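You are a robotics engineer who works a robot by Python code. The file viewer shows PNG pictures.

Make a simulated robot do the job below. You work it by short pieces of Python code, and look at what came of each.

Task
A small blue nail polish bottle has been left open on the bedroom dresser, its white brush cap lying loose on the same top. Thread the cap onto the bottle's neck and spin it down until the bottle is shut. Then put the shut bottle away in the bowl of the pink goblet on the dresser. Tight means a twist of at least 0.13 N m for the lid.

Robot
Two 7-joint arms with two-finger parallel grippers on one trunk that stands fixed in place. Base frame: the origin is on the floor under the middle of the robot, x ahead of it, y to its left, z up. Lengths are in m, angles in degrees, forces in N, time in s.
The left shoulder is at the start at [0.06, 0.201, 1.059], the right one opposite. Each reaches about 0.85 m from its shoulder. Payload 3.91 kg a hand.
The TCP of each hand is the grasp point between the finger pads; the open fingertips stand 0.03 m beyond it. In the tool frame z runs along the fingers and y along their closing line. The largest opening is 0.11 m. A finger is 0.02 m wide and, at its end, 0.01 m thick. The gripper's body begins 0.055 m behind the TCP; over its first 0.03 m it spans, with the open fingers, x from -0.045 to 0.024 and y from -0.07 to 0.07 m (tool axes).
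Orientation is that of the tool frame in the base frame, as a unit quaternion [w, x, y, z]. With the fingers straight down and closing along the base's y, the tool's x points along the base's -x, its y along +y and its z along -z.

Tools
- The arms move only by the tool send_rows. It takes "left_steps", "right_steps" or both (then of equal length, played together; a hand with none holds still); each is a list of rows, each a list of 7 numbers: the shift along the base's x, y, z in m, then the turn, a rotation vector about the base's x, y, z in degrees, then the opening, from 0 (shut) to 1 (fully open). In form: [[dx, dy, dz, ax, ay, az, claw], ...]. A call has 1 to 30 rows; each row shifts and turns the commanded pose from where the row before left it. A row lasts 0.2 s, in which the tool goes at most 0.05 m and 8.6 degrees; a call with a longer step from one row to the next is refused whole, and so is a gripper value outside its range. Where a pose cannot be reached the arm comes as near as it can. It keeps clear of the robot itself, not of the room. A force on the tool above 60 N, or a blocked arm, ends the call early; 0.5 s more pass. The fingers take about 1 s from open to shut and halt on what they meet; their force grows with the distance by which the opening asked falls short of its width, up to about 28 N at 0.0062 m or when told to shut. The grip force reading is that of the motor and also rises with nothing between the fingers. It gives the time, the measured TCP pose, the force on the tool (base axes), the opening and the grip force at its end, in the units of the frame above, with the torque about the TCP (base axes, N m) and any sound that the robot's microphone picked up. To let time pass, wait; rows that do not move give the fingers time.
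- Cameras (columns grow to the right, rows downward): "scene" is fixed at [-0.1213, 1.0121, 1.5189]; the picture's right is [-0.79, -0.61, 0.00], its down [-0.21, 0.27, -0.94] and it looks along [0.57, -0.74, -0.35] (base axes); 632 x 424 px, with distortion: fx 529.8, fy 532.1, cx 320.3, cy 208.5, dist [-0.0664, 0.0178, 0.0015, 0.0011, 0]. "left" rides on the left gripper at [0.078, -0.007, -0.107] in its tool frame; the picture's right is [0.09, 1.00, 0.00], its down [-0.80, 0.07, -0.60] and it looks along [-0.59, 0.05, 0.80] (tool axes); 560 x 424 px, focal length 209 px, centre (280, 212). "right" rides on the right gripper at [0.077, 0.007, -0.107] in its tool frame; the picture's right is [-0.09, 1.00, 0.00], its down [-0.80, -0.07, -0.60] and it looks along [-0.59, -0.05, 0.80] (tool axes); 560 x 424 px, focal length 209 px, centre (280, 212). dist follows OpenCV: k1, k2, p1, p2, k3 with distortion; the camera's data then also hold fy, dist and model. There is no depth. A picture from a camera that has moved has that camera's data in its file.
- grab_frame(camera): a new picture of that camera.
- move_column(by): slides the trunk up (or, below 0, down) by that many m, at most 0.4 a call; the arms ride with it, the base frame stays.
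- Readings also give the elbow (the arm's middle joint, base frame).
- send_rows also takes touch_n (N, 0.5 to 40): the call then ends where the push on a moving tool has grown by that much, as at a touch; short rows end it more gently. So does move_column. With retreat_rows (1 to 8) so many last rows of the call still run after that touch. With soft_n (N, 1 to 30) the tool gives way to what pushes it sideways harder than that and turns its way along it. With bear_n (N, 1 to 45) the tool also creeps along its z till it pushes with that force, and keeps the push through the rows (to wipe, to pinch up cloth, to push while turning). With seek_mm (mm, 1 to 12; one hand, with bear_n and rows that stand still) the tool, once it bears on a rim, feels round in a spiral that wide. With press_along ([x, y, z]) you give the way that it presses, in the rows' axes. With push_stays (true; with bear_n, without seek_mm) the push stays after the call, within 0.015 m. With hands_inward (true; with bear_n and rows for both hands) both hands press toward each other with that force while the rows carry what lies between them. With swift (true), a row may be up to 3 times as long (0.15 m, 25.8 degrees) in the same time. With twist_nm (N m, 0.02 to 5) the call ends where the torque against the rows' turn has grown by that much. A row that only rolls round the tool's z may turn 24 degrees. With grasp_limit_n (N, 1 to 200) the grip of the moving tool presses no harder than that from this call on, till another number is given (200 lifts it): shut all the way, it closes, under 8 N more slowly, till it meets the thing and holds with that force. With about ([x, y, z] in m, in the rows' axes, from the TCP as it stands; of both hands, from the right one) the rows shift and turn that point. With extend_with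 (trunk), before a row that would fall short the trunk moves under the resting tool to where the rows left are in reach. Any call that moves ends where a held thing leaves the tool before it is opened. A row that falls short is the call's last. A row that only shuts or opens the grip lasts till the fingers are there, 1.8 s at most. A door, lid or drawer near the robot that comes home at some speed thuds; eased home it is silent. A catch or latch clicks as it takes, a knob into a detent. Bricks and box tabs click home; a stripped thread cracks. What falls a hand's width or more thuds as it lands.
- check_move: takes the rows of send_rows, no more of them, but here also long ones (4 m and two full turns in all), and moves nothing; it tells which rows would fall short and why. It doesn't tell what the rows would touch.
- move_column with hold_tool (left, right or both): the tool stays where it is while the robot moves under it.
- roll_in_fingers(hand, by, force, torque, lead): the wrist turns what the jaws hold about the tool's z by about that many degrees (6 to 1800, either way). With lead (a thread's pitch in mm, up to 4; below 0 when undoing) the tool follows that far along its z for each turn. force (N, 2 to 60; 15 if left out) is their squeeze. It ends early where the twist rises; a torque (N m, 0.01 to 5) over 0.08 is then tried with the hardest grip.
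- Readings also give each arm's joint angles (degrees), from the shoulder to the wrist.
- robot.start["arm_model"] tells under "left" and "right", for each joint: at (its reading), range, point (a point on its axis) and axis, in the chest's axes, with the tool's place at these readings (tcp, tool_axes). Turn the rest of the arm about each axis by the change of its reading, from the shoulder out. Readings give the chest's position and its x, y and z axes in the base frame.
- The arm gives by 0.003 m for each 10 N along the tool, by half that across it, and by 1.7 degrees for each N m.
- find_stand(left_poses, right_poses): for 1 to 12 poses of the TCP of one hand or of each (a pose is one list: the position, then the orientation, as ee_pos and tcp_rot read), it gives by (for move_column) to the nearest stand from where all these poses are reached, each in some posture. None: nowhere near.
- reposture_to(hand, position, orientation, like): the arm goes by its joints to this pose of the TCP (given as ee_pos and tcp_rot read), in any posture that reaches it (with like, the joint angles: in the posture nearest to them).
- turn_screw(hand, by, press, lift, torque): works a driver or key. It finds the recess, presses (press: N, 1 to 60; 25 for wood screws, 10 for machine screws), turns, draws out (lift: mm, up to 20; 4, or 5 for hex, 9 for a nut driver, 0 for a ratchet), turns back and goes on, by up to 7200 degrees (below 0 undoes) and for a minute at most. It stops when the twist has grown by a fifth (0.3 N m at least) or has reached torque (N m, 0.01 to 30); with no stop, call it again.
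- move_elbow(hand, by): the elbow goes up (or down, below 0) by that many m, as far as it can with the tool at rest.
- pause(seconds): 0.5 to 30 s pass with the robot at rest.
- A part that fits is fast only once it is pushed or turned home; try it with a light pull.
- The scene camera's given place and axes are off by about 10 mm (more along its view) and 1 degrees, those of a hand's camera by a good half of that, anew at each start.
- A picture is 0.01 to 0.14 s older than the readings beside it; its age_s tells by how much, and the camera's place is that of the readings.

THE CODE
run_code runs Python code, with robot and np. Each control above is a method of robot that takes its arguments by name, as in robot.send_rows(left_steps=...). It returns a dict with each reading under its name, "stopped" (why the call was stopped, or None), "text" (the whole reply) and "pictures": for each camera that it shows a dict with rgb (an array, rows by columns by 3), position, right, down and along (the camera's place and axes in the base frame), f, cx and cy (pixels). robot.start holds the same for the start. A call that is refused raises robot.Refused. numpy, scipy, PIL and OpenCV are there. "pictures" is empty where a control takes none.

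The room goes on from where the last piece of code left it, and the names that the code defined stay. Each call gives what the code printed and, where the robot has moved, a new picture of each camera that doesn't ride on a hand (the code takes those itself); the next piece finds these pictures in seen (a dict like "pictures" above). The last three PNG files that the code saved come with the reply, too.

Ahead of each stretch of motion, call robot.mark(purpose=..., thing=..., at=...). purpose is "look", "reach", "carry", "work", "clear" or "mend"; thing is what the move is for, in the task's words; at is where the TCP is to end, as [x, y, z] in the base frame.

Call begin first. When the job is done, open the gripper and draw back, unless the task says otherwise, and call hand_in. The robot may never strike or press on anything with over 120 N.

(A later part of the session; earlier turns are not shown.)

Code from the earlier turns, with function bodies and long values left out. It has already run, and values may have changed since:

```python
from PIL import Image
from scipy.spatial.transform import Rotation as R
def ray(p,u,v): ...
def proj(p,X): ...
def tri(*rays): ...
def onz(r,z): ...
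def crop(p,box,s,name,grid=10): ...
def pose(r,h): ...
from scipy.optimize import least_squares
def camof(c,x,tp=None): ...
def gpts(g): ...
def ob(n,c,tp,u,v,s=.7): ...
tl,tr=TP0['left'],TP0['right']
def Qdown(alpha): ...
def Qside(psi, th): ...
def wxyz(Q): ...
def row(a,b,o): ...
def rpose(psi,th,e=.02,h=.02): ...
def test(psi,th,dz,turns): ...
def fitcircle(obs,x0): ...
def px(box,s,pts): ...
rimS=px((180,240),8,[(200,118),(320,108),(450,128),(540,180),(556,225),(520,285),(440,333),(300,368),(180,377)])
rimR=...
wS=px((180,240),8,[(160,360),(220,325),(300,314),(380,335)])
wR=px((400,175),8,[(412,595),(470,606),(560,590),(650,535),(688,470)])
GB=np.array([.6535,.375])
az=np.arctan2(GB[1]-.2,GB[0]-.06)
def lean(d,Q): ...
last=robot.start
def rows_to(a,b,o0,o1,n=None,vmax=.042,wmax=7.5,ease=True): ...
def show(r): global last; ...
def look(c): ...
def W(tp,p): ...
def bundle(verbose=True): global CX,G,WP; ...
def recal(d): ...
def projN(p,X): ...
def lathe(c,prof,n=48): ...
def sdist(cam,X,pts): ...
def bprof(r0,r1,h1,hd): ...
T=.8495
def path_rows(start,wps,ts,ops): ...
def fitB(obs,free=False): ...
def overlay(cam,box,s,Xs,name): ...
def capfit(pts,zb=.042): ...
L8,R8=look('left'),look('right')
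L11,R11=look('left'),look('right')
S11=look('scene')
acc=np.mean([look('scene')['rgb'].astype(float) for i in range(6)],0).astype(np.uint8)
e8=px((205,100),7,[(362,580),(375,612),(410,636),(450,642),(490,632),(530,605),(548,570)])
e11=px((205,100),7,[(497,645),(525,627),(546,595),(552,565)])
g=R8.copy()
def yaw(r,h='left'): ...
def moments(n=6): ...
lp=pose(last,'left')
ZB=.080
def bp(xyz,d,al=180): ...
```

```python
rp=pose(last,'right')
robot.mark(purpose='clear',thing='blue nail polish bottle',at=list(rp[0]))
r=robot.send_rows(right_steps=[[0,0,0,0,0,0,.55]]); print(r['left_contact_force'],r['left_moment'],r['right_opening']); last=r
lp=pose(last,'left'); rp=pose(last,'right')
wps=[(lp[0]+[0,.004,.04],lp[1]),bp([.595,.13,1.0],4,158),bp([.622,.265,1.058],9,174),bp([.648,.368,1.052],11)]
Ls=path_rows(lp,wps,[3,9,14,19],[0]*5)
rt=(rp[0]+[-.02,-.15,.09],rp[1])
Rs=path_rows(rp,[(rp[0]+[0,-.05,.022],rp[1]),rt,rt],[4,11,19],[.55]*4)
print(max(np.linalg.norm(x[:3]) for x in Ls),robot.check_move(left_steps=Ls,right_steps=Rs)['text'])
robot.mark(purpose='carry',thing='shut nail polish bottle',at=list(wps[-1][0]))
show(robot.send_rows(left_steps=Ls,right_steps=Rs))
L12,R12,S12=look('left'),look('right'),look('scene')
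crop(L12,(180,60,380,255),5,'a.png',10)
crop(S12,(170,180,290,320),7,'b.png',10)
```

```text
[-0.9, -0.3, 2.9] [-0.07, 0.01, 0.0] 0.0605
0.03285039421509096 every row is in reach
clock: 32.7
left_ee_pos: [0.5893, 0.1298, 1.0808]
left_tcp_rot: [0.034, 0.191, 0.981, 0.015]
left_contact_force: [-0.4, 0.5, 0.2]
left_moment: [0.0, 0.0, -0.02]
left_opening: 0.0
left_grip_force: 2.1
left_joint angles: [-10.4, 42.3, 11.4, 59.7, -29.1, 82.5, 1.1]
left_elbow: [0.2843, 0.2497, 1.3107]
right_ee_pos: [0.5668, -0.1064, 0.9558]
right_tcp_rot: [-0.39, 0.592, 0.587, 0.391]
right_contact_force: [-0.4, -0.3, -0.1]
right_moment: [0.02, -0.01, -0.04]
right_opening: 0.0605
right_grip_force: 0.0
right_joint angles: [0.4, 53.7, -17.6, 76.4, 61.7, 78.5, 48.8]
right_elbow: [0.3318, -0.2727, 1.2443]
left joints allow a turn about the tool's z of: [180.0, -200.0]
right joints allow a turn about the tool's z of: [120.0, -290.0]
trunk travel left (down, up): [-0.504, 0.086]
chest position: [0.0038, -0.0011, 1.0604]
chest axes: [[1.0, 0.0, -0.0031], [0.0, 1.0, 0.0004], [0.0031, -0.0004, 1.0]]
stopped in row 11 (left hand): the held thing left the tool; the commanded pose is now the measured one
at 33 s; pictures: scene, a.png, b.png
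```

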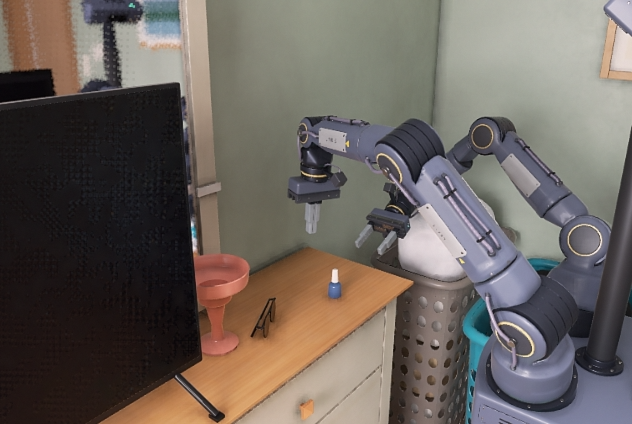

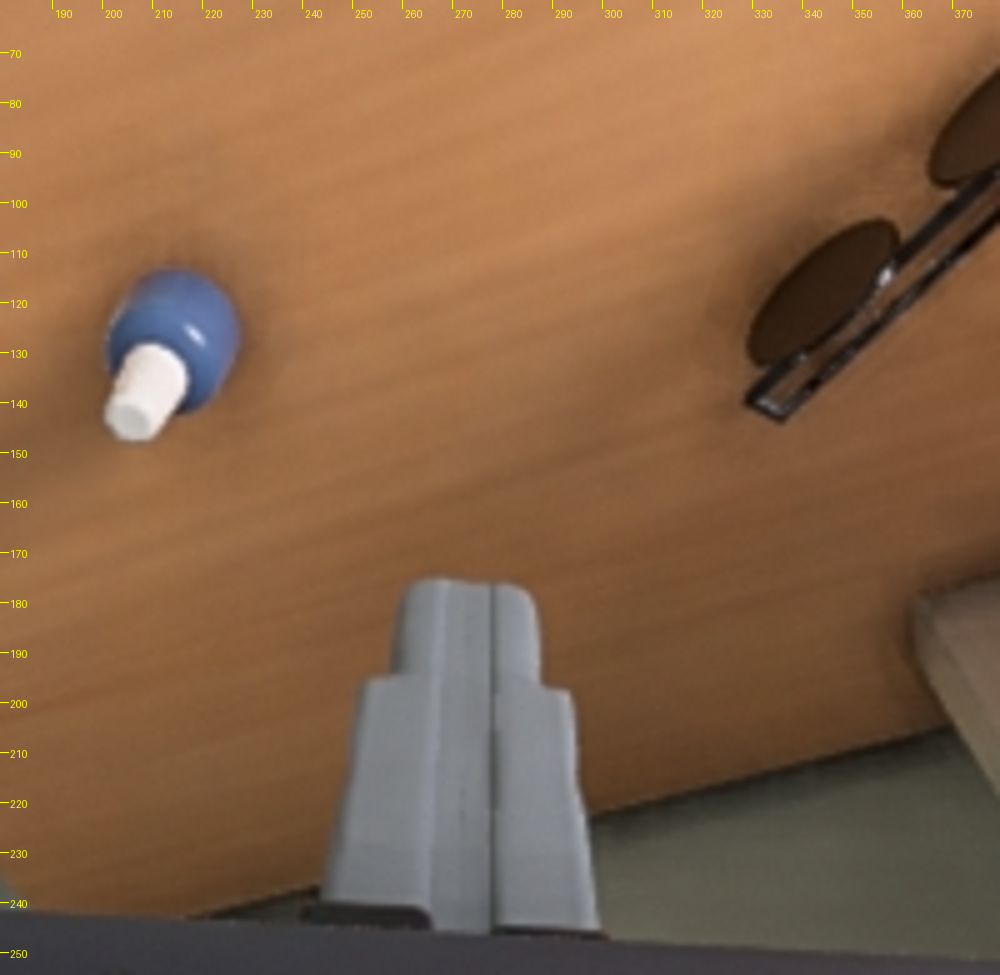

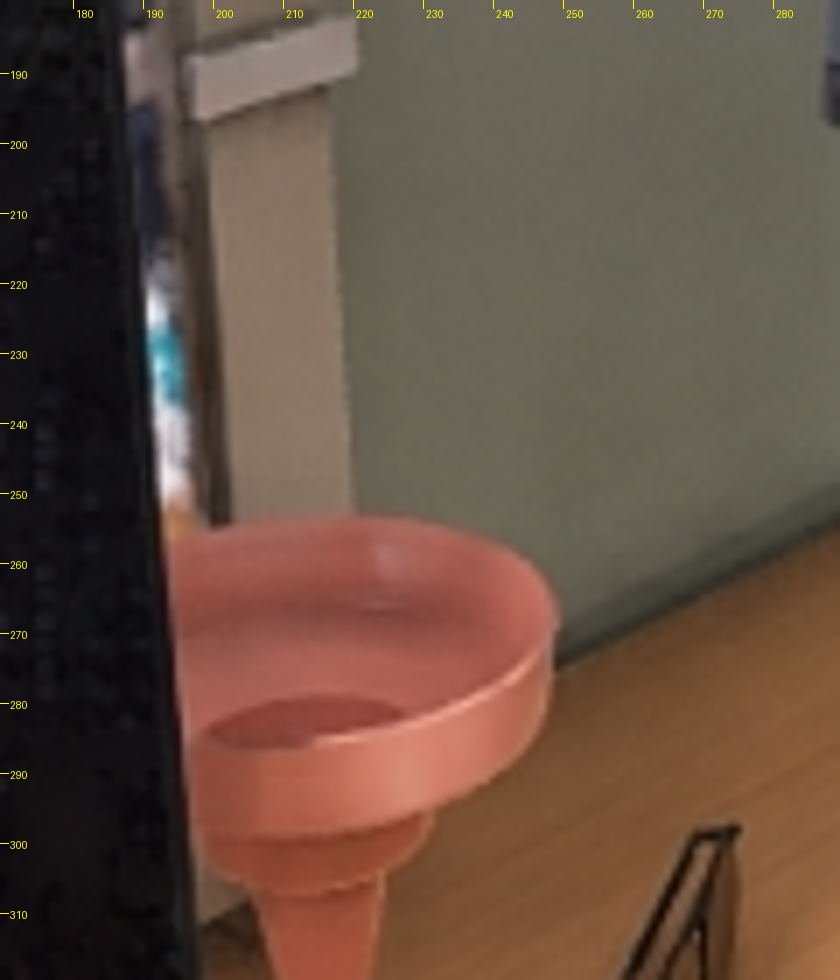

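```python
crop(L12,(190,105,240,155),18,'a.png',5)
u=proj(R12,[.581,.046,.885]); print(u)
crop(R12,(int(u[0])-35,int(u[1])-45,int(u[0])+35,int(u[1])+35),12,'b.png',5)
Image.fromarray(L12['rgb']).resize((1120,848),Image.LANCZOS).save('c.png')
print('predicted captop',proj(L12,[.5808,.0463,.9235]),proj(R12,[.5808,.0463,.9235]))
```

```text
[286.57931297 138.9304225 ]
predicted captop [205.06839275 142.035443  ] [284.80531901 111.44690294]
at 33 s; pictures: a.png, b.png, c.png
```

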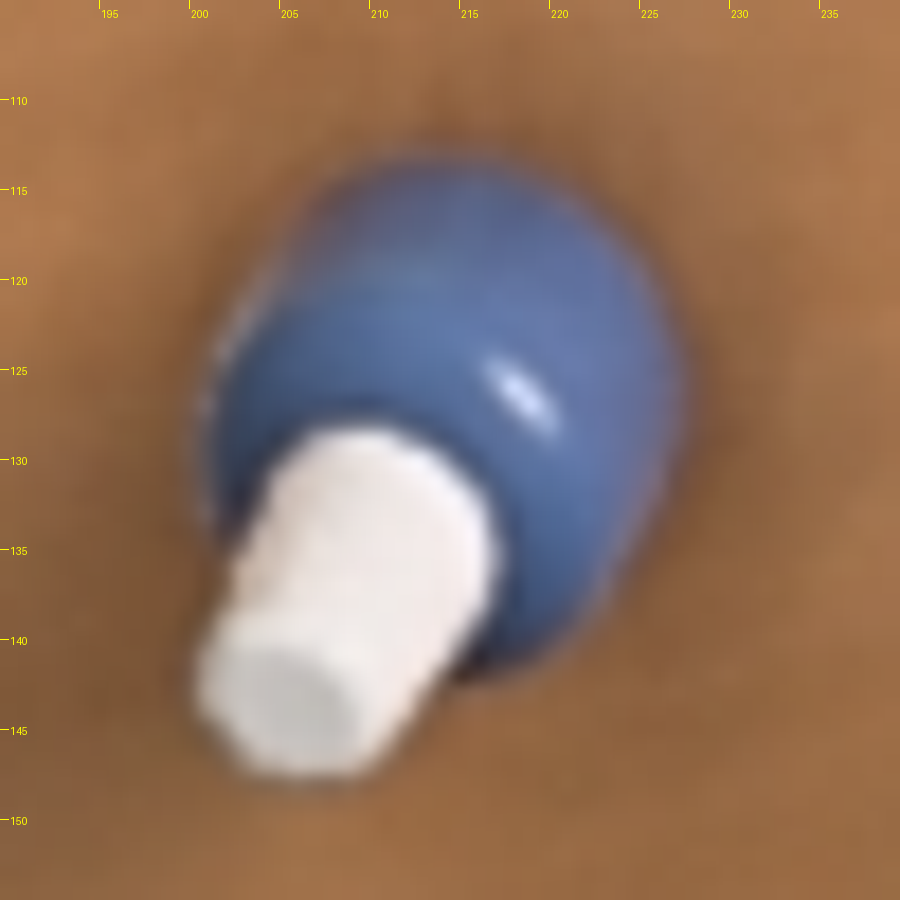

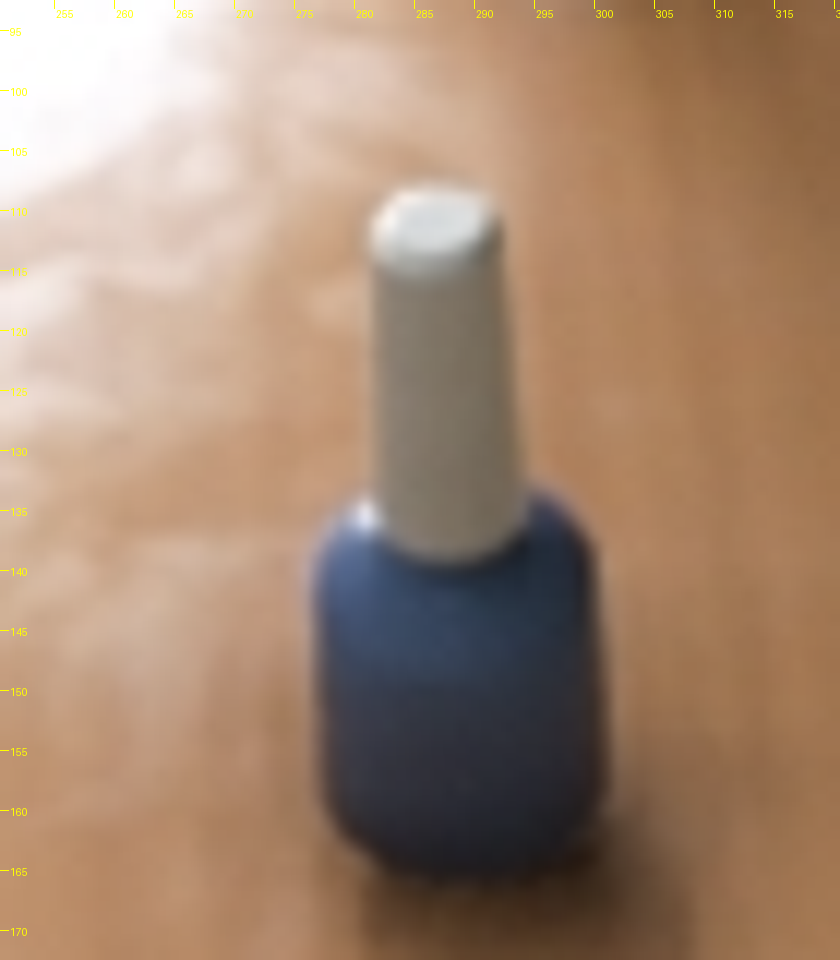

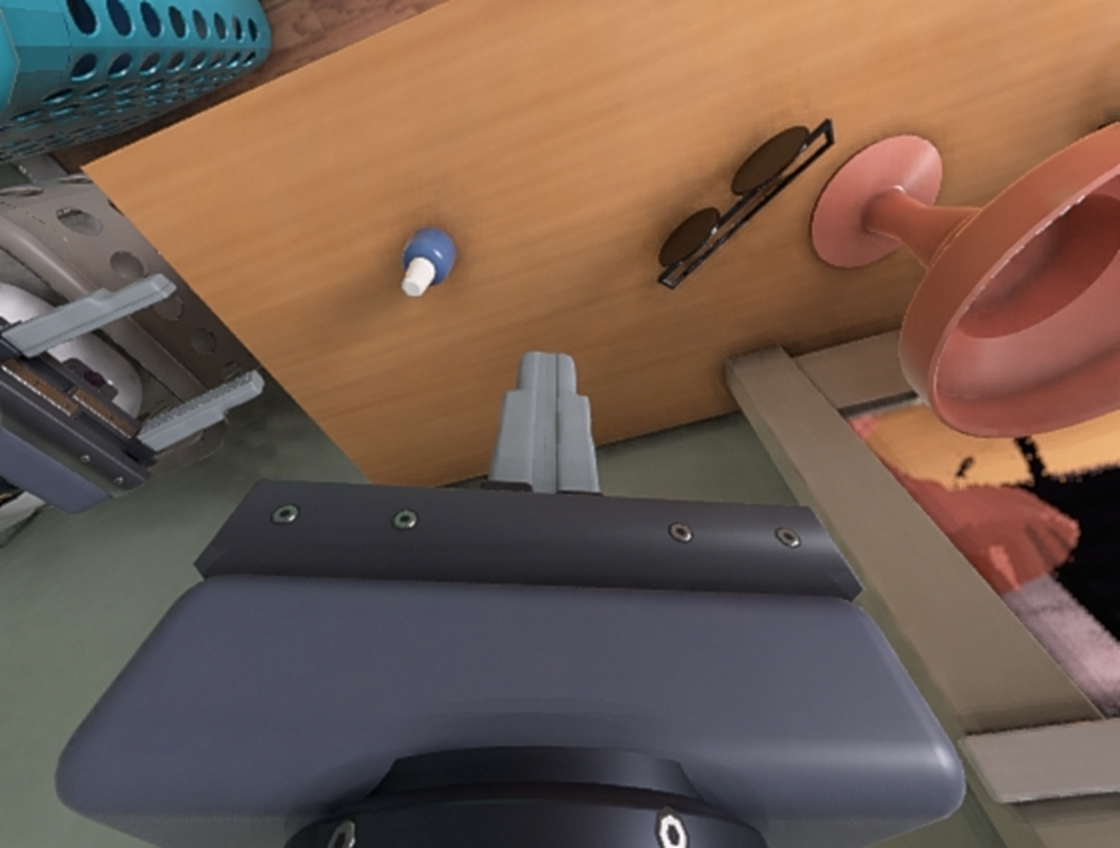

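```python
X,e=tri(ray(L12,205.5,143.6),ray(R12,286.7,111)); print(X,e)
B2=X[:2]
Qg=lean(9,Qdown(180+np.degrees(az)))
gp=np.r_[B2,T+.057]-Qg.apply([0,0,.02]); print(gp)
lp=pose(last,'left')
Qm=R.from_rotvec((Qg*lp[1].inv()).as_rotvec()*.5)*lp[1]
wps=[(np.array([.583,.078,1.035]),Qm),(gp+[-.003,.001,.045],Qg),(gp,Qg)]
Ls=path_rows(lp,wps,[4,8,13],[0,.33,.33,.3])
print(robot.check_move(left_steps=Ls)['text'])
robot.mark(purpose='mend',thing='shut nail polish bottle',at=list(gp))
show(robot.send_rows(left_steps=Ls,grasp_limit_n=200))
L13,R13=look('left'),look('right')
crop(L13,(225,135,325,230),10,'a.png',5)
crop(R13,(245,70,335,175),9,'b.png',10)
```

```text
[0.58279745 0.04597848 0.92399794] [0.0001604177286994207, 0.00016041772869926618]
[0.5797965  0.04509362 0.92625377]
every row is in reach
clock: 36.0
left_ee_pos: [0.5792, 0.0462, 0.9262]
left_tcp_rot: [0.077, -0.141, 0.987, 0.008]
left_contact_force: [-0.5, 0.6, 0.0]
left_moment: [-0.01, 0.05, -0.01]
left_opening: 0.0332
left_grip_force: 0.0
left_joint angles: [-20.2, 53.2, -0.1, 74.8, -29.5, 54.9, 52.5]
left_elbow: [0.3153, 0.1818, 1.2814]
right_ee_pos: [0.5651, -0.1068, 0.9548]
right_tcp_rot: [-0.389, 0.592, 0.587, 0.392]
right_contact_force: [0.1, -0.5, 0.4]
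right_moment: [-0.04, -0.01, -0.02]
right_opening: 0.0605
right_grip_force: 0.2
right_joint angles: [0.4, 53.6, -17.6, 76.4, 61.7, 78.4, 48.7]
right_elbow: [0.3318, -0.2727, 1.2443]
left joints allow a turn about the tool's z of: [240.0, -170.0]
trunk travel left (down, up): [-0.504, 0.086]
chest position: [0.0033, -0.0011, 1.0604]
chest axes: [[1.0, 0.0, -0.0027], [0.0, 1.0, 0.0005], [0.0027, -0.0005, 1.0]]
at 36 s; pictures: scene, a.png, b.png
```

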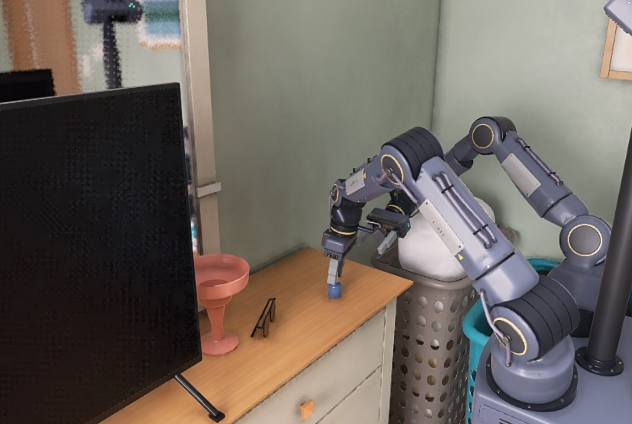

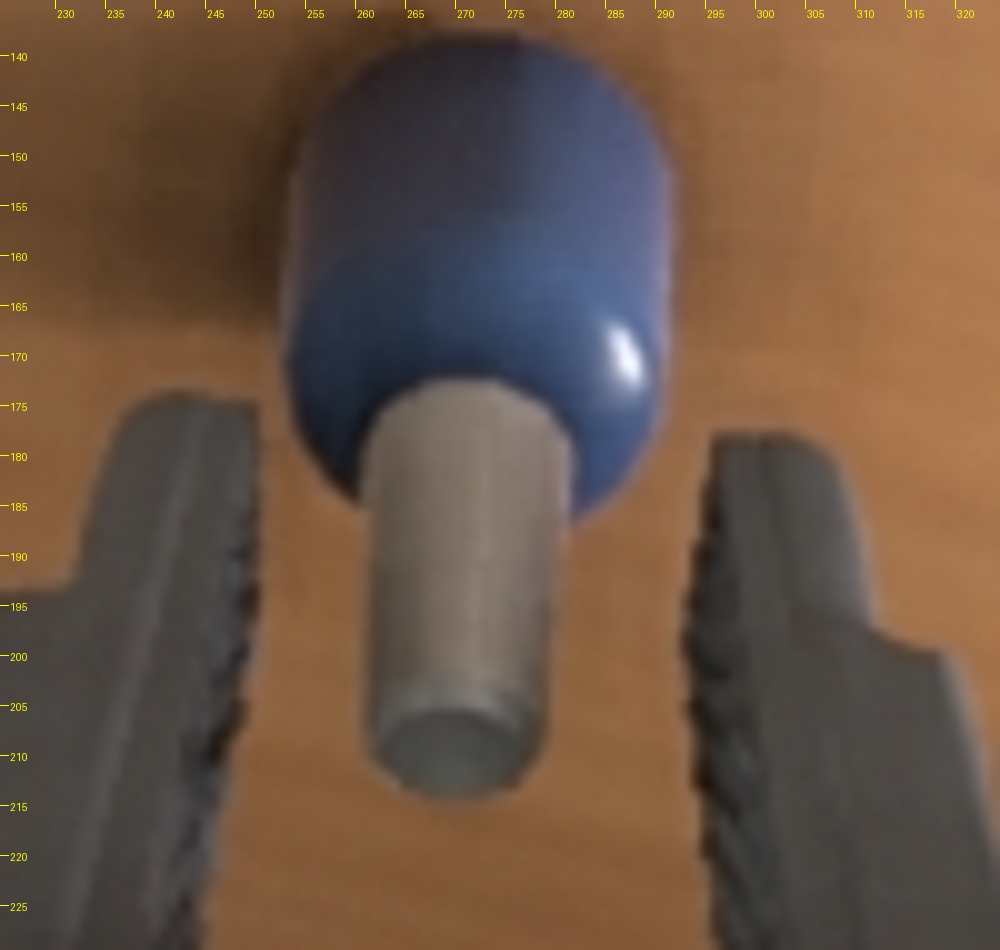

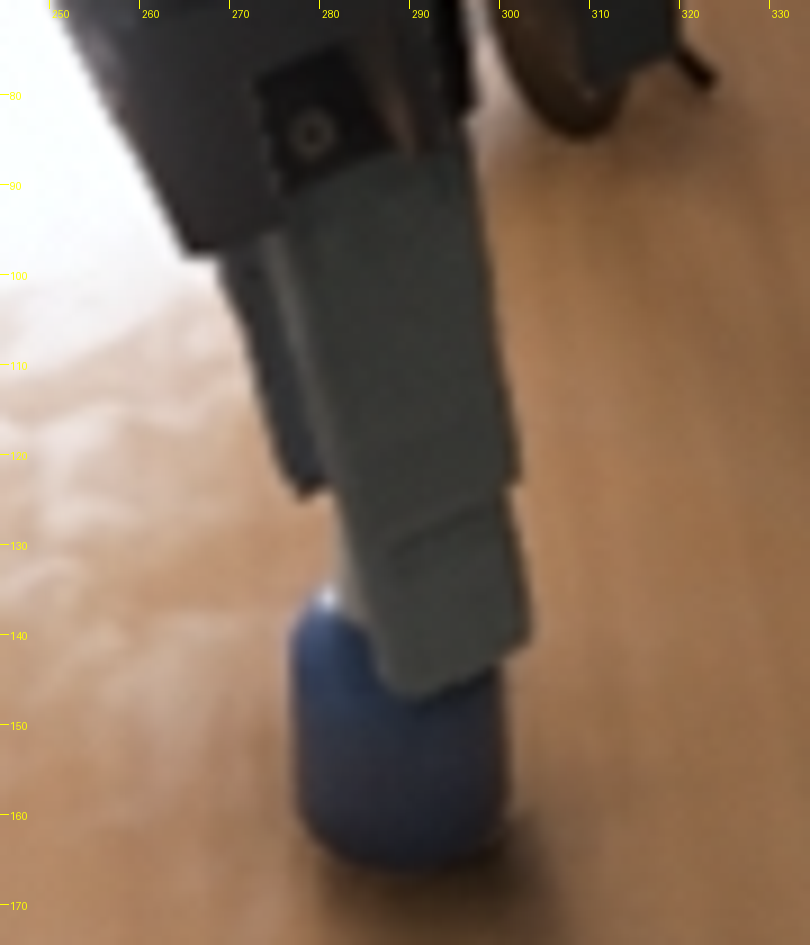

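```python
robot.mark(purpose='mend',thing='shut nail polish bottle',at=[.5795,.046,.956])
r=robot.send_rows(left_steps=[[.0003,-.0006,0,0,0,0,.22],[0,0,0,0,0,0,0]]); last=r
print(r['left_ee_pos'],r['left_contact_force'],r['left_opening'],r['left_grip_force'])
lg=pose(last,'left'); BOT=lg[1].inv().apply(np.r_[B2,.8505]-lg[0]); QB=lg[1]
show(robot.send_rows(left_steps=[[0,0,dz,0,0,0,0] for dz in (.003,.006,.009,.008,.004)]))
L14,R14=look('left'),look('right')
crop(L14,(225,125,325,230),9,'a.png',5)
crop(R14,(245,60,335,175),8,'b.png',10)
```

```text
[0.5791, 0.0451, 0.9267] [-0.1, -0.4, 0.0] 0.0145 28.0
clock: 38.4
left_ee_pos: [0.5782, 0.0469, 0.9553]
left_tcp_rot: [0.076, -0.141, 0.987, 0.009]
left_contact_force: [-0.1, 0.0, -0.8]
left_moment: [-0.01, 0.03, 0.02]
left_opening: 0.0145
left_grip_force: 28.5
left_joint angles: [-20.9, 50.8, 0.3, 73.4, -28.6, 58.8, 51.5]
left_elbow: [0.3045, 0.1893, 1.2943]
right_ee_pos: [0.5652, -0.1067, 0.9548]
right_tcp_rot: [-0.389, 0.592, 0.587, 0.392]
right_contact_force: [0.5, 0.5, -0.2]
right_moment: [-0.01, 0.02, 0.0]
right_opening: 0.0605
right_grip_force: 0.0
right_joint angles: [0.4, 53.6, -17.6, 76.4, 61.7, 78.5, 48.7]
right_elbow: [0.3318, -0.2727, 1.2443]
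left joints allow a turn about the tool's z of: [240.0, -170.0]
trunk travel left (down, up): [-0.504, 0.086]
chest position: [0.0033, -0.0011, 1.0604]
chest axes: [[1.0, 0.0, -0.0027], [0.0, 1.0, 0.0005], [0.0027, -0.0005, 1.0]]
at 38 s; pictures: scene, a.png, b.png
```

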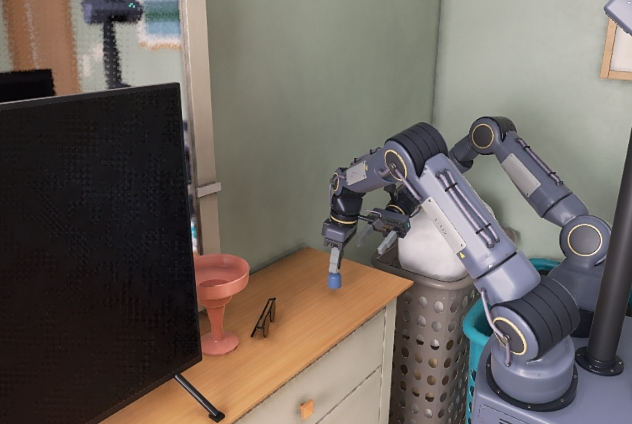

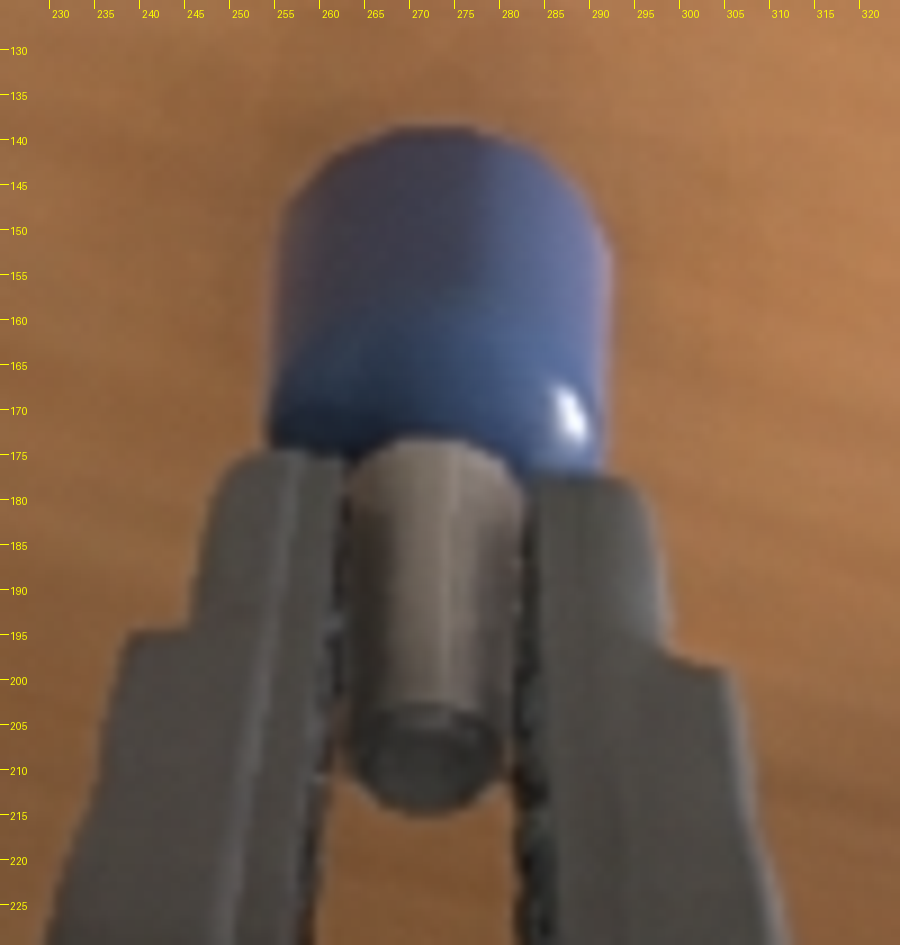

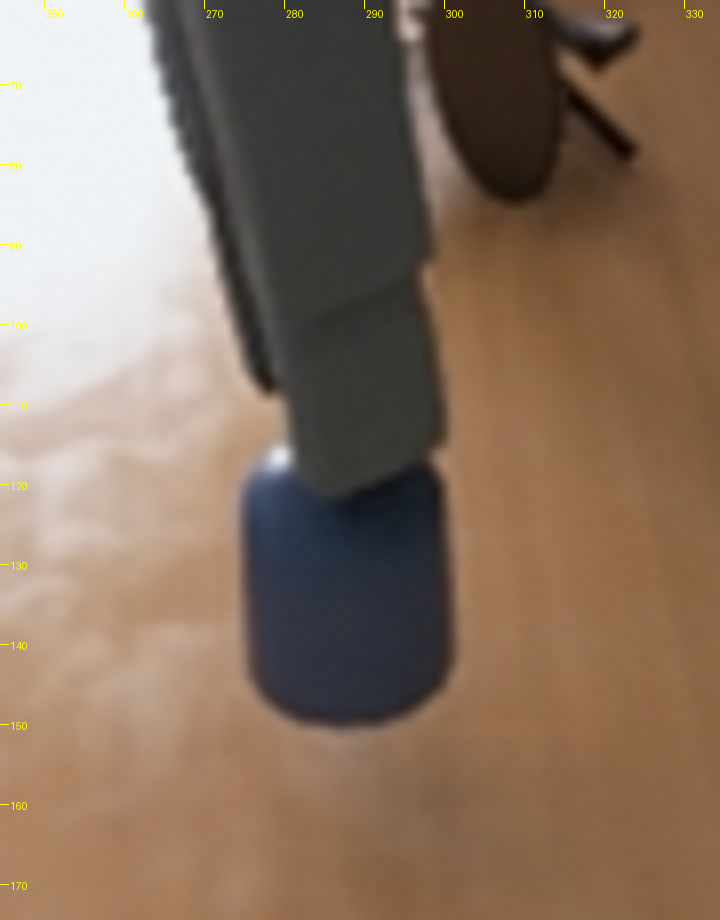

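```python
lp=pose(last,'left')
def bq(xyz,d=0):
    Q=lean(d,lp[1]); return np.array(xyz)-Q.apply(BOT),Q
wps=[bq([.595,.13,.995]),bq([.622,.26,1.058],1),bq([.649,.370,1.052],1.5)]
Ls=path_rows(lp,wps,[6,11,17],[0]*4)
print(BOT,max(np.linalg.norm(x[:3]) for x in Ls)); ck=robot.check_move(left_steps=Ls)['text']; print(ck)
if ck.startswith('every'):
    robot.mark(purpose='carry',thing='shut nail polish bottle',at=list(wps[-1][0]))
    show(robot.send_rows(left_steps=Ls))
    L15,S15=look('left'),look('scene')
    crop(L15,(180,60,380,255),5,'a.png',10)
    crop(S15,(170,180,290,320),7,'b.png',10)
```

```text
[0.00802506 0.00011004 0.0758714 ] 0.03301029476442486
every row is in reach
clock: 42.9
left_ee_pos: [0.6462, 0.3665, 1.1296]
left_tcp_rot: [0.091, -0.142, 0.986, 0.011]
left_contact_force: [-0.1, -0.6, -0.4]
left_moment: [0.03, -0.01, -0.04]
left_opening: 0.0145
left_grip_force: 27.5
left_joint angles: [5.8, 46.5, 1.5, 29.2, -22.6, 91.0, 6.6]
left_elbow: [0.3041, 0.3021, 1.2689]
right_ee_pos: [0.5658, -0.1057, 0.9553]
right_tcp_rot: [-0.389, 0.592, 0.587, 0.392]
right_contact_force: [1.0, 0.1, -0.2]
right_moment: [0.03, -0.02, 0.01]
right_opening: 0.0605
right_grip_force: 0.0
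right_joint angles: [0.4, 53.6, -17.6, 76.5, 61.7, 78.5, 48.7]
right_elbow: [0.3318, -0.2727, 1.2443]
left joints allow a turn about the tool's z of: [180.0, -170.0]
trunk travel left (down, up): [-0.504, 0.086]
chest position: [0.0031, 0.0005, 1.0603]
chest axes: [[1.0, 0.0, -0.0028], [0.0, 1.0, -0.0003], [0.0028, 0.0003, 1.0]]
at 43 s; pictures: scene, a.png, b.png
```

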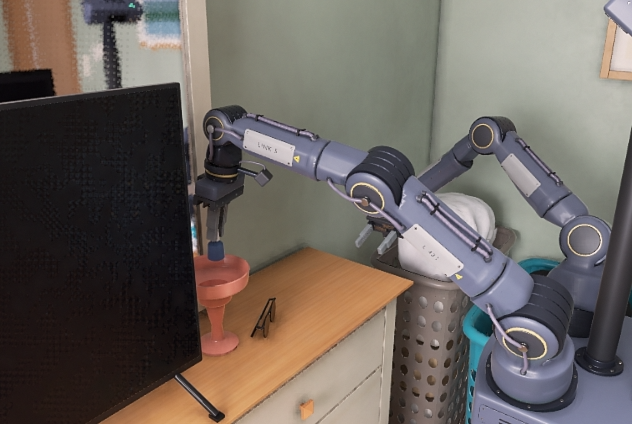

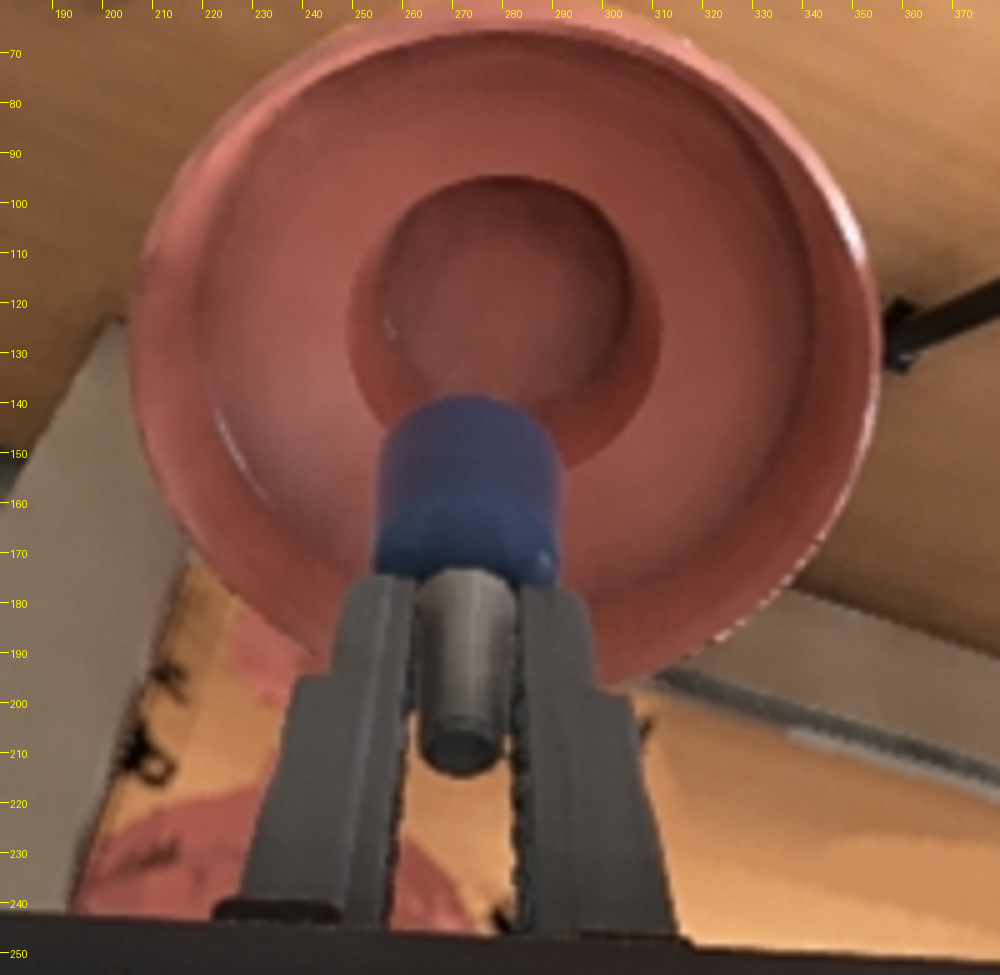

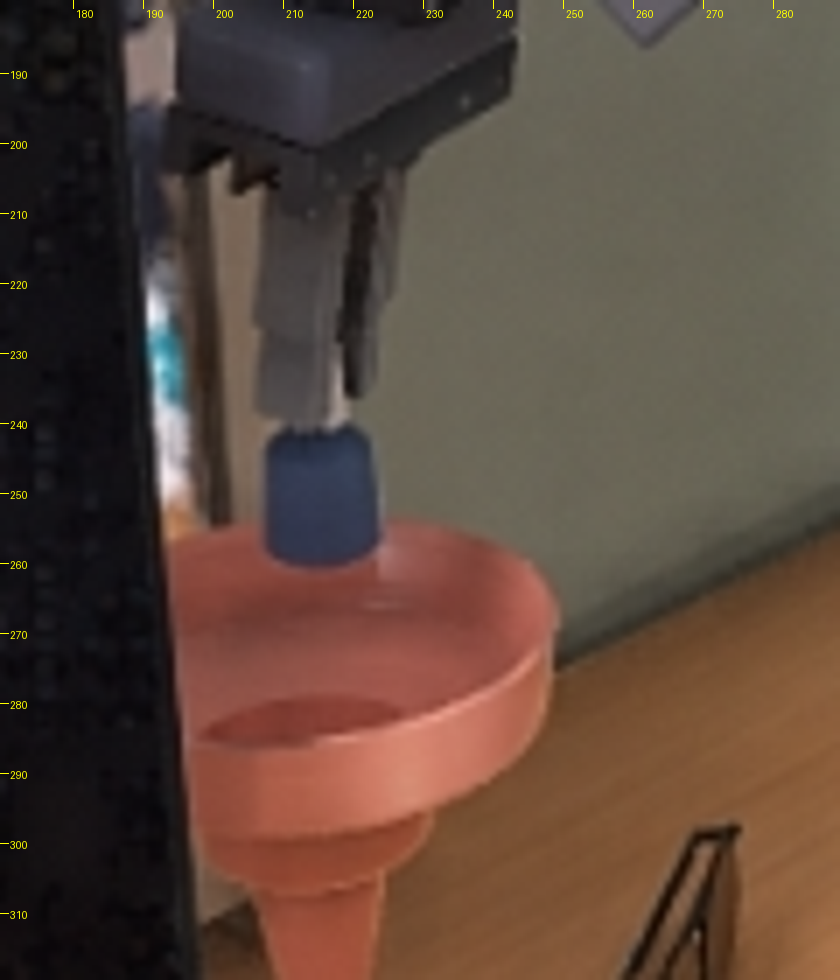

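```python
Sc=camof('scene',CX['scene']);Lc=camof('left',CX['left'],tl);Rc=camof('right',CX['right'],tr)
rim15=px((180,60),5,[(130,330),(150,235),(210,135),(320,45),(690,50),(800,150),(862,255),(880,350),(865,450),(810,555),(720,640),(190,550),(145,440)])
w15=px((180,60),5,[(347,320),(362,255),(420,195),(500,175),(590,198),(645,260),(662,330),(640,405),(580,465),(365,395)])
f15=px((180,60),5,[(378,290),(388,345),(430,392),(560,400),(610,365),(632,300),(620,240)])
print(fitcircle([(L15,u) for u in rim15]+[(Sc,u) for u in rimS]+[(Rc,u) for u in rimR],[.65,.375,1.03,.07]))
print(fitcircle([(L15,u) for u in w15]+[(Sc,u) for u in wS]+[(Rc,u) for u in wR],[.65,.375,.99,.03]))
for z in (.96,.965,.97,.975):
    X=np.array([onz(ray(L15,*u),z)[:2] for u in f15]); s=least_squares(lambda x:np.hypot(*(X-x[:2]).T)-x[2],[.65,.375,.03]); print(z,s.x.round(4))
lp=pose(last,'left'); print('bottle bottom',W(lp,BOT))
```

```text
(array([0.6557, 0.3761, 1.0302, 0.0754]), array([-0.2, -0.3, -0.6, -0.5, -1.4, -2.4, -1.7, -1.2, -1.2, -1.2, -0.5,
        1.3, -0.7, -1. ,  0.7,  0.6,  1.4,  2.1,  2.1,  2.2,  0.9,  1.8,
       -1.2,  1.9, -1. , -1.8, -0.1,  0.1, -0.8,  2.1,  3.1,  1. , -1.9,
       -1.7]))
(array([0.6553, 0.3755, 0.9877, 0.0363]), array([ 0.5,  0.7,  0.1, -0.7, -0.5, -0.6, -0.1,  0.2,  1.4,  0.4, -4.4,
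       -1.1,  0.6, -0.4,  0.7,  0.2,  1.4,  0.9,  0.5]))
0.96 [0.6579 0.3758 0.032 ]
0.965 [0.6558 0.3751 0.0314]
0.97 [0.6538 0.3743 0.0308]
0.975 [0.6517 0.3736 0.0302]
bottle bottom [0.6519682  0.36798002 1.05353805]
at 43 s; pictures: none, as the robot has not moved
```

```python
lp=pose(last,'left')
def bq(xyz,d=0):
    Q=lean(d,lp[1]); return np.array(xyz)-Q.apply(BOT),Q
tg=bq([.6553,.3755,1.003],-1.5)
robot.mark(purpose='carry',thing='shut nail polish bottle',at=list(tg[0]-[0,0,.038]))
r=robot.send_rows(left_steps=rows_to(lp,tg,0,0,n=5)); last=r
b=W(pose(r,'left'),BOT); print(b,r['left_contact_force'],r['stopped'])
d=(np.array([.6553,.3755])-b[:2])/4
show(robot.send_rows(left_steps=[[d[0],d[1],-.005,0,0,0,0]]*4+[[0,0,-.004,0,0,0,0]]*2+[[0,0,-.0025,0,0,0,0]]*8,touch_n=2))
print(W(pose(last,'left'),BOT))
L16,S16=look('left'),look('scene')
crop(L16,(180,60,380,255),5,'a.png',10)
crop(S16,(170,210,290,360),7,'b.png',10)
```

```text
[0.65530457 0.37560183 1.00080969] [0.2, -0.1, -1.0] None
clock: 47.4
left_ee_pos: [0.6493, 0.3727, 1.0353]
left_tcp_rot: [0.078, -0.141, 0.987, 0.011]
left_contact_force: [0.5, -0.5, -0.1]
left_moment: [0.02, -0.01, 0.03]
left_opening: 0.0145
left_grip_force: 28.0
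left_joint angles: [9.6, 47.7, 1.0, 42.8, -21.8, 77.2, 8.2]
left_elbow: [0.3082, 0.3203, 1.2567]
right_ee_pos: [0.5658, -0.1057, 0.9552]
right_tcp_rot: [-0.389, 0.592, 0.587, 0.392]
right_contact_force: [0.4, 0.3, -0.2]
right_moment: [-0.03, 0.02, 0.0]
right_opening: 0.0605
right_grip_force: 0.1
right_joint angles: [0.4, 53.6, -17.6, 76.4, 61.7, 78.5, 48.7]
right_elbow: [0.3318, -0.2727, 1.2443]
left joints allow a turn about the tool's z of: [190.0, -170.0]
trunk travel left (down, up): [-0.503, 0.087]
chest position: [0.003, 0.0005, 1.0603]
chest axes: [[1.0, 0.0, -0.0028], [0.0, 1.0, -0.0003], [0.0028, 0.0003, 1.0]]
stopped in row 14 (left hand): the force on the tool changed by as much as was asked; the commanded pose now lies on the row's line, as far along as the tool got
[0.65310457 0.37390183 0.95910969]
at 47 s; pictures: scene, a.png, b.png
```

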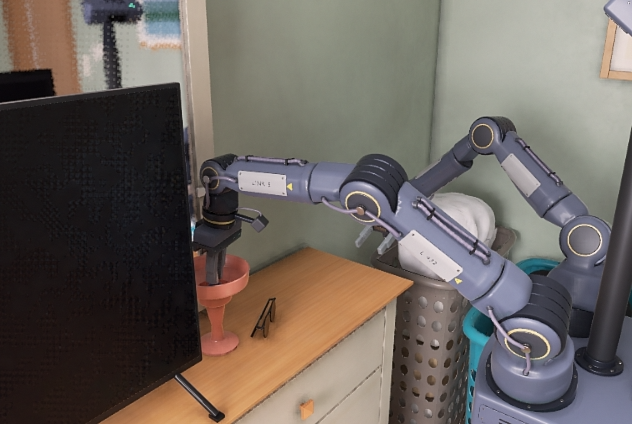

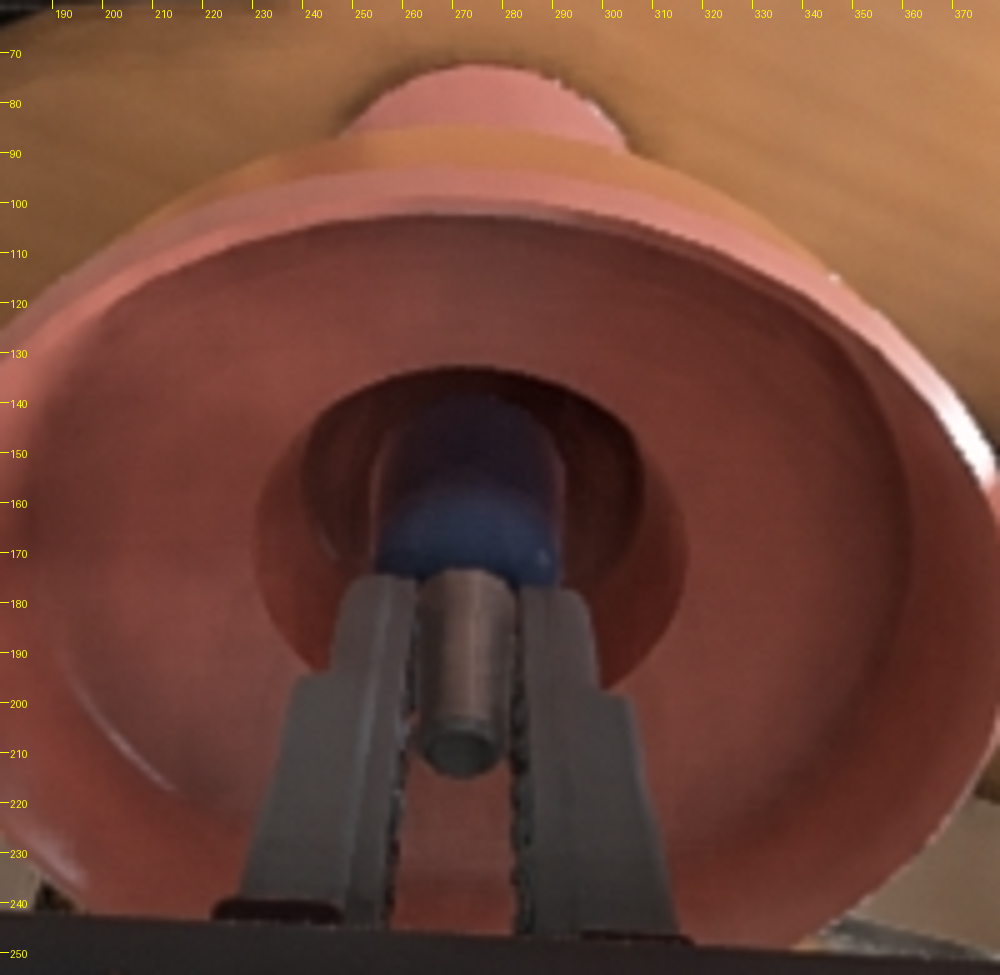

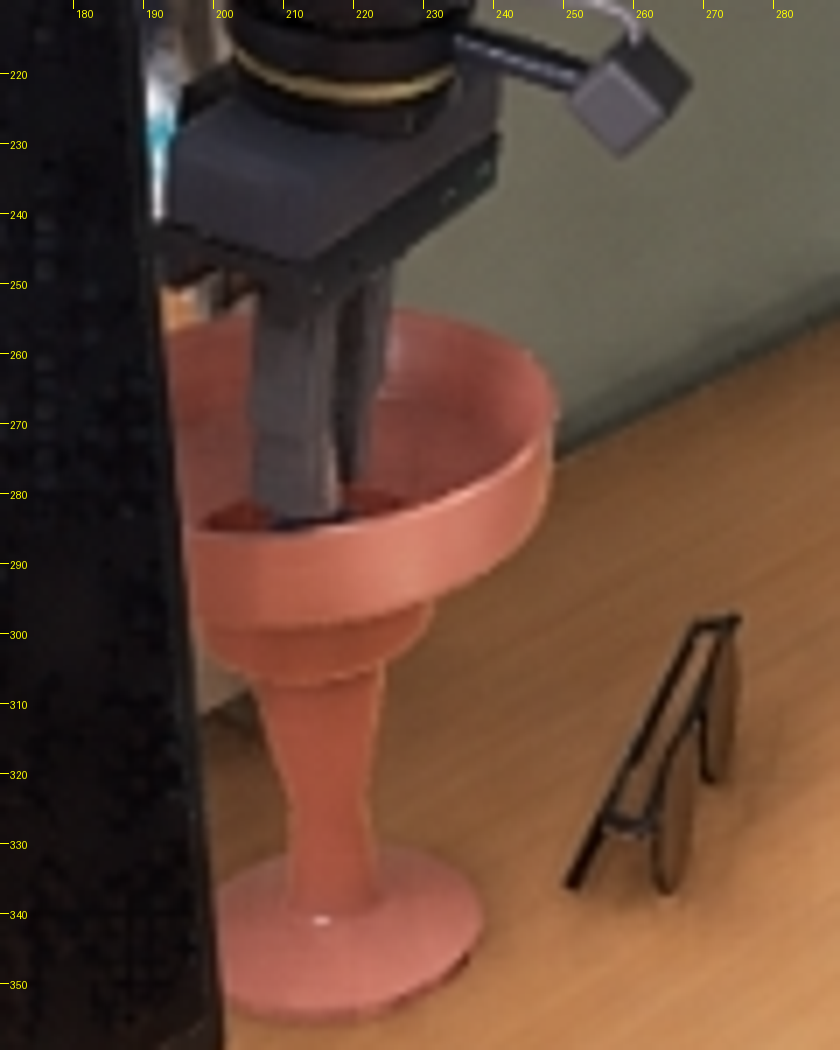

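```python
lp=pose(last,'left')
end=(np.array([.52,.30,1.17]),lp[1])
Ls=[[0,0,0,0,0,0,.33]]+path_rows(lp,[(lp[0]+[-.004,-.001,.04],lp[1]),(lp[0]+[-.025,-.012,.088],lp[1]),end],[4,7,13],[.33,.33,.45,1])
print(robot.check_move(left_steps=Ls)['text'])
robot.mark(purpose='clear',thing='shut nail polish bottle',at=list(end[0]))
show(robot.send_rows(left_steps=Ls))
L17,S17=look('left'),look('scene')
u=proj(L17,[.655,.375,1.0]); print(u)
crop(L17,(int(u[0])-75,int(u[1])-70,int(u[0])+75,int(u[1])+60),7,'a.png',10)
crop(S17,(170,230,290,370),7,'b.png',10)
```

```text
every row is in reach
clock: 51.3
left_ee_pos: [0.5204, 0.3011, 1.1694]
left_tcp_rot: [0.077, -0.141, 0.987, 0.01]
left_contact_force: [-1.1, 0.3, -0.6]
left_moment: [0.02, 0.01, 0.0]
left_opening: 0.1099
left_grip_force: 0.0
left_joint angles: [-2.3, 19.8, 1.0, 68.5, -23.0, 84.0, 18.8]
left_elbow: [0.1727, 0.3052, 1.3603]
right_ee_pos: [0.5659, -0.1058, 0.9552]
right_tcp_rot: [-0.389, 0.592, 0.587, 0.392]
right_contact_force: [-0.3, 0.5, -0.1]
right_moment: [0.02, 0.03, 0.02]
right_opening: 0.0605
right_grip_force: 0.2
right_joint angles: [0.4, 53.7, -17.6, 76.3, 61.7, 78.5, 48.8]
right_elbow: [0.3318, -0.2727, 1.2443]
left joints allow a turn about the tool's z of: [200.0, -160.0]
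trunk travel left (down, up): [-0.503, 0.087]
chest position: [0.0026, 0.0004, 1.0603]
chest axes: [[1.0, 0.0, -0.0024], [0.0, 1.0, -0.0002], [0.0024, 0.0002, 1.0]]
[288.96471458 202.11374729]
at 51 s; pictures: scene, a.png, b.png
```

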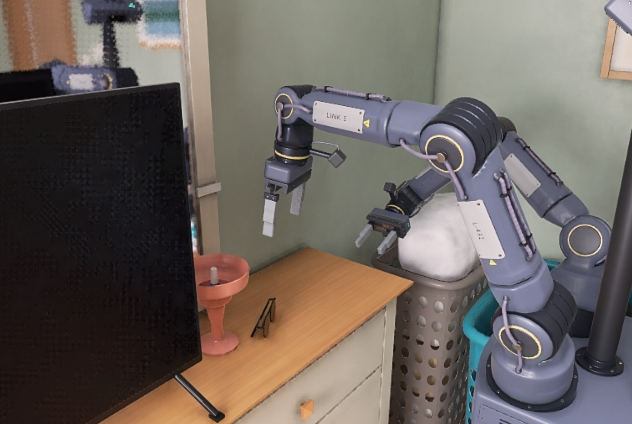

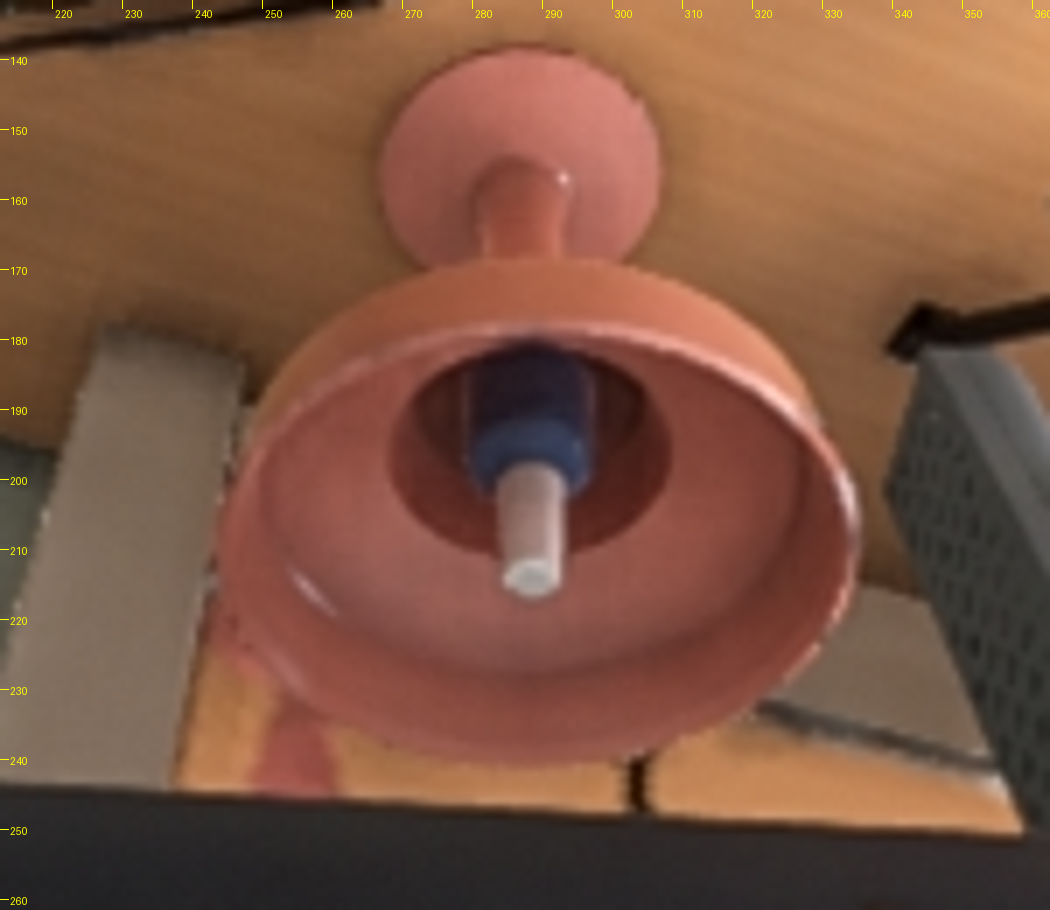

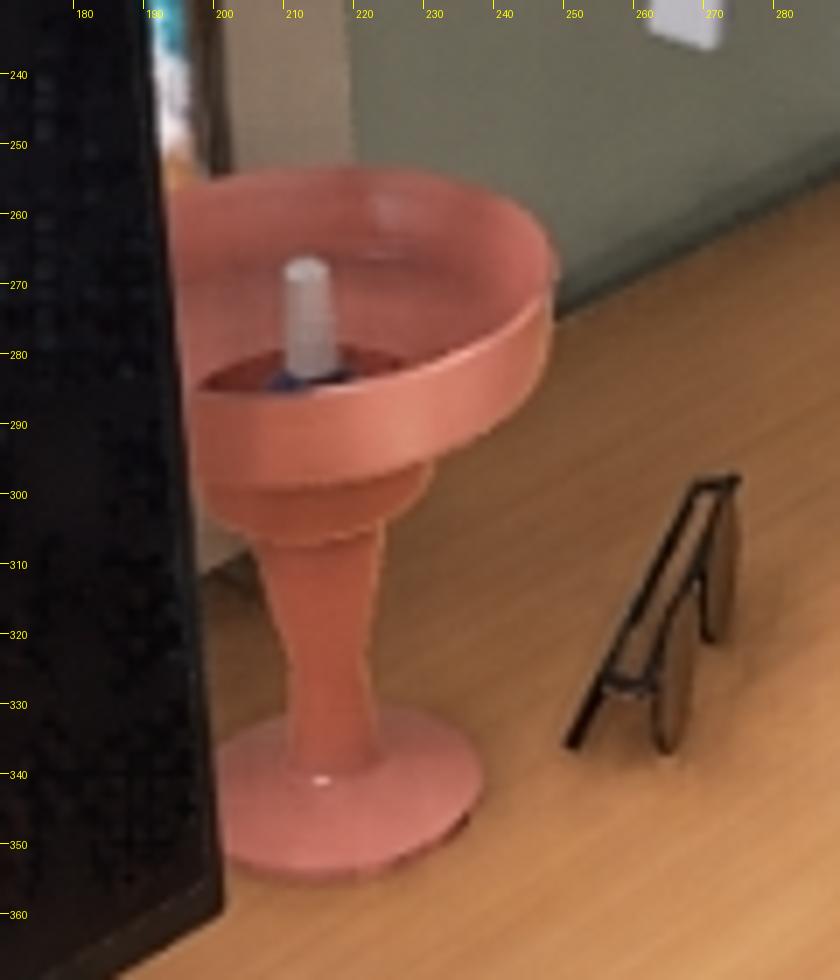

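Request:
hand_in()

```text
Handed in.
```

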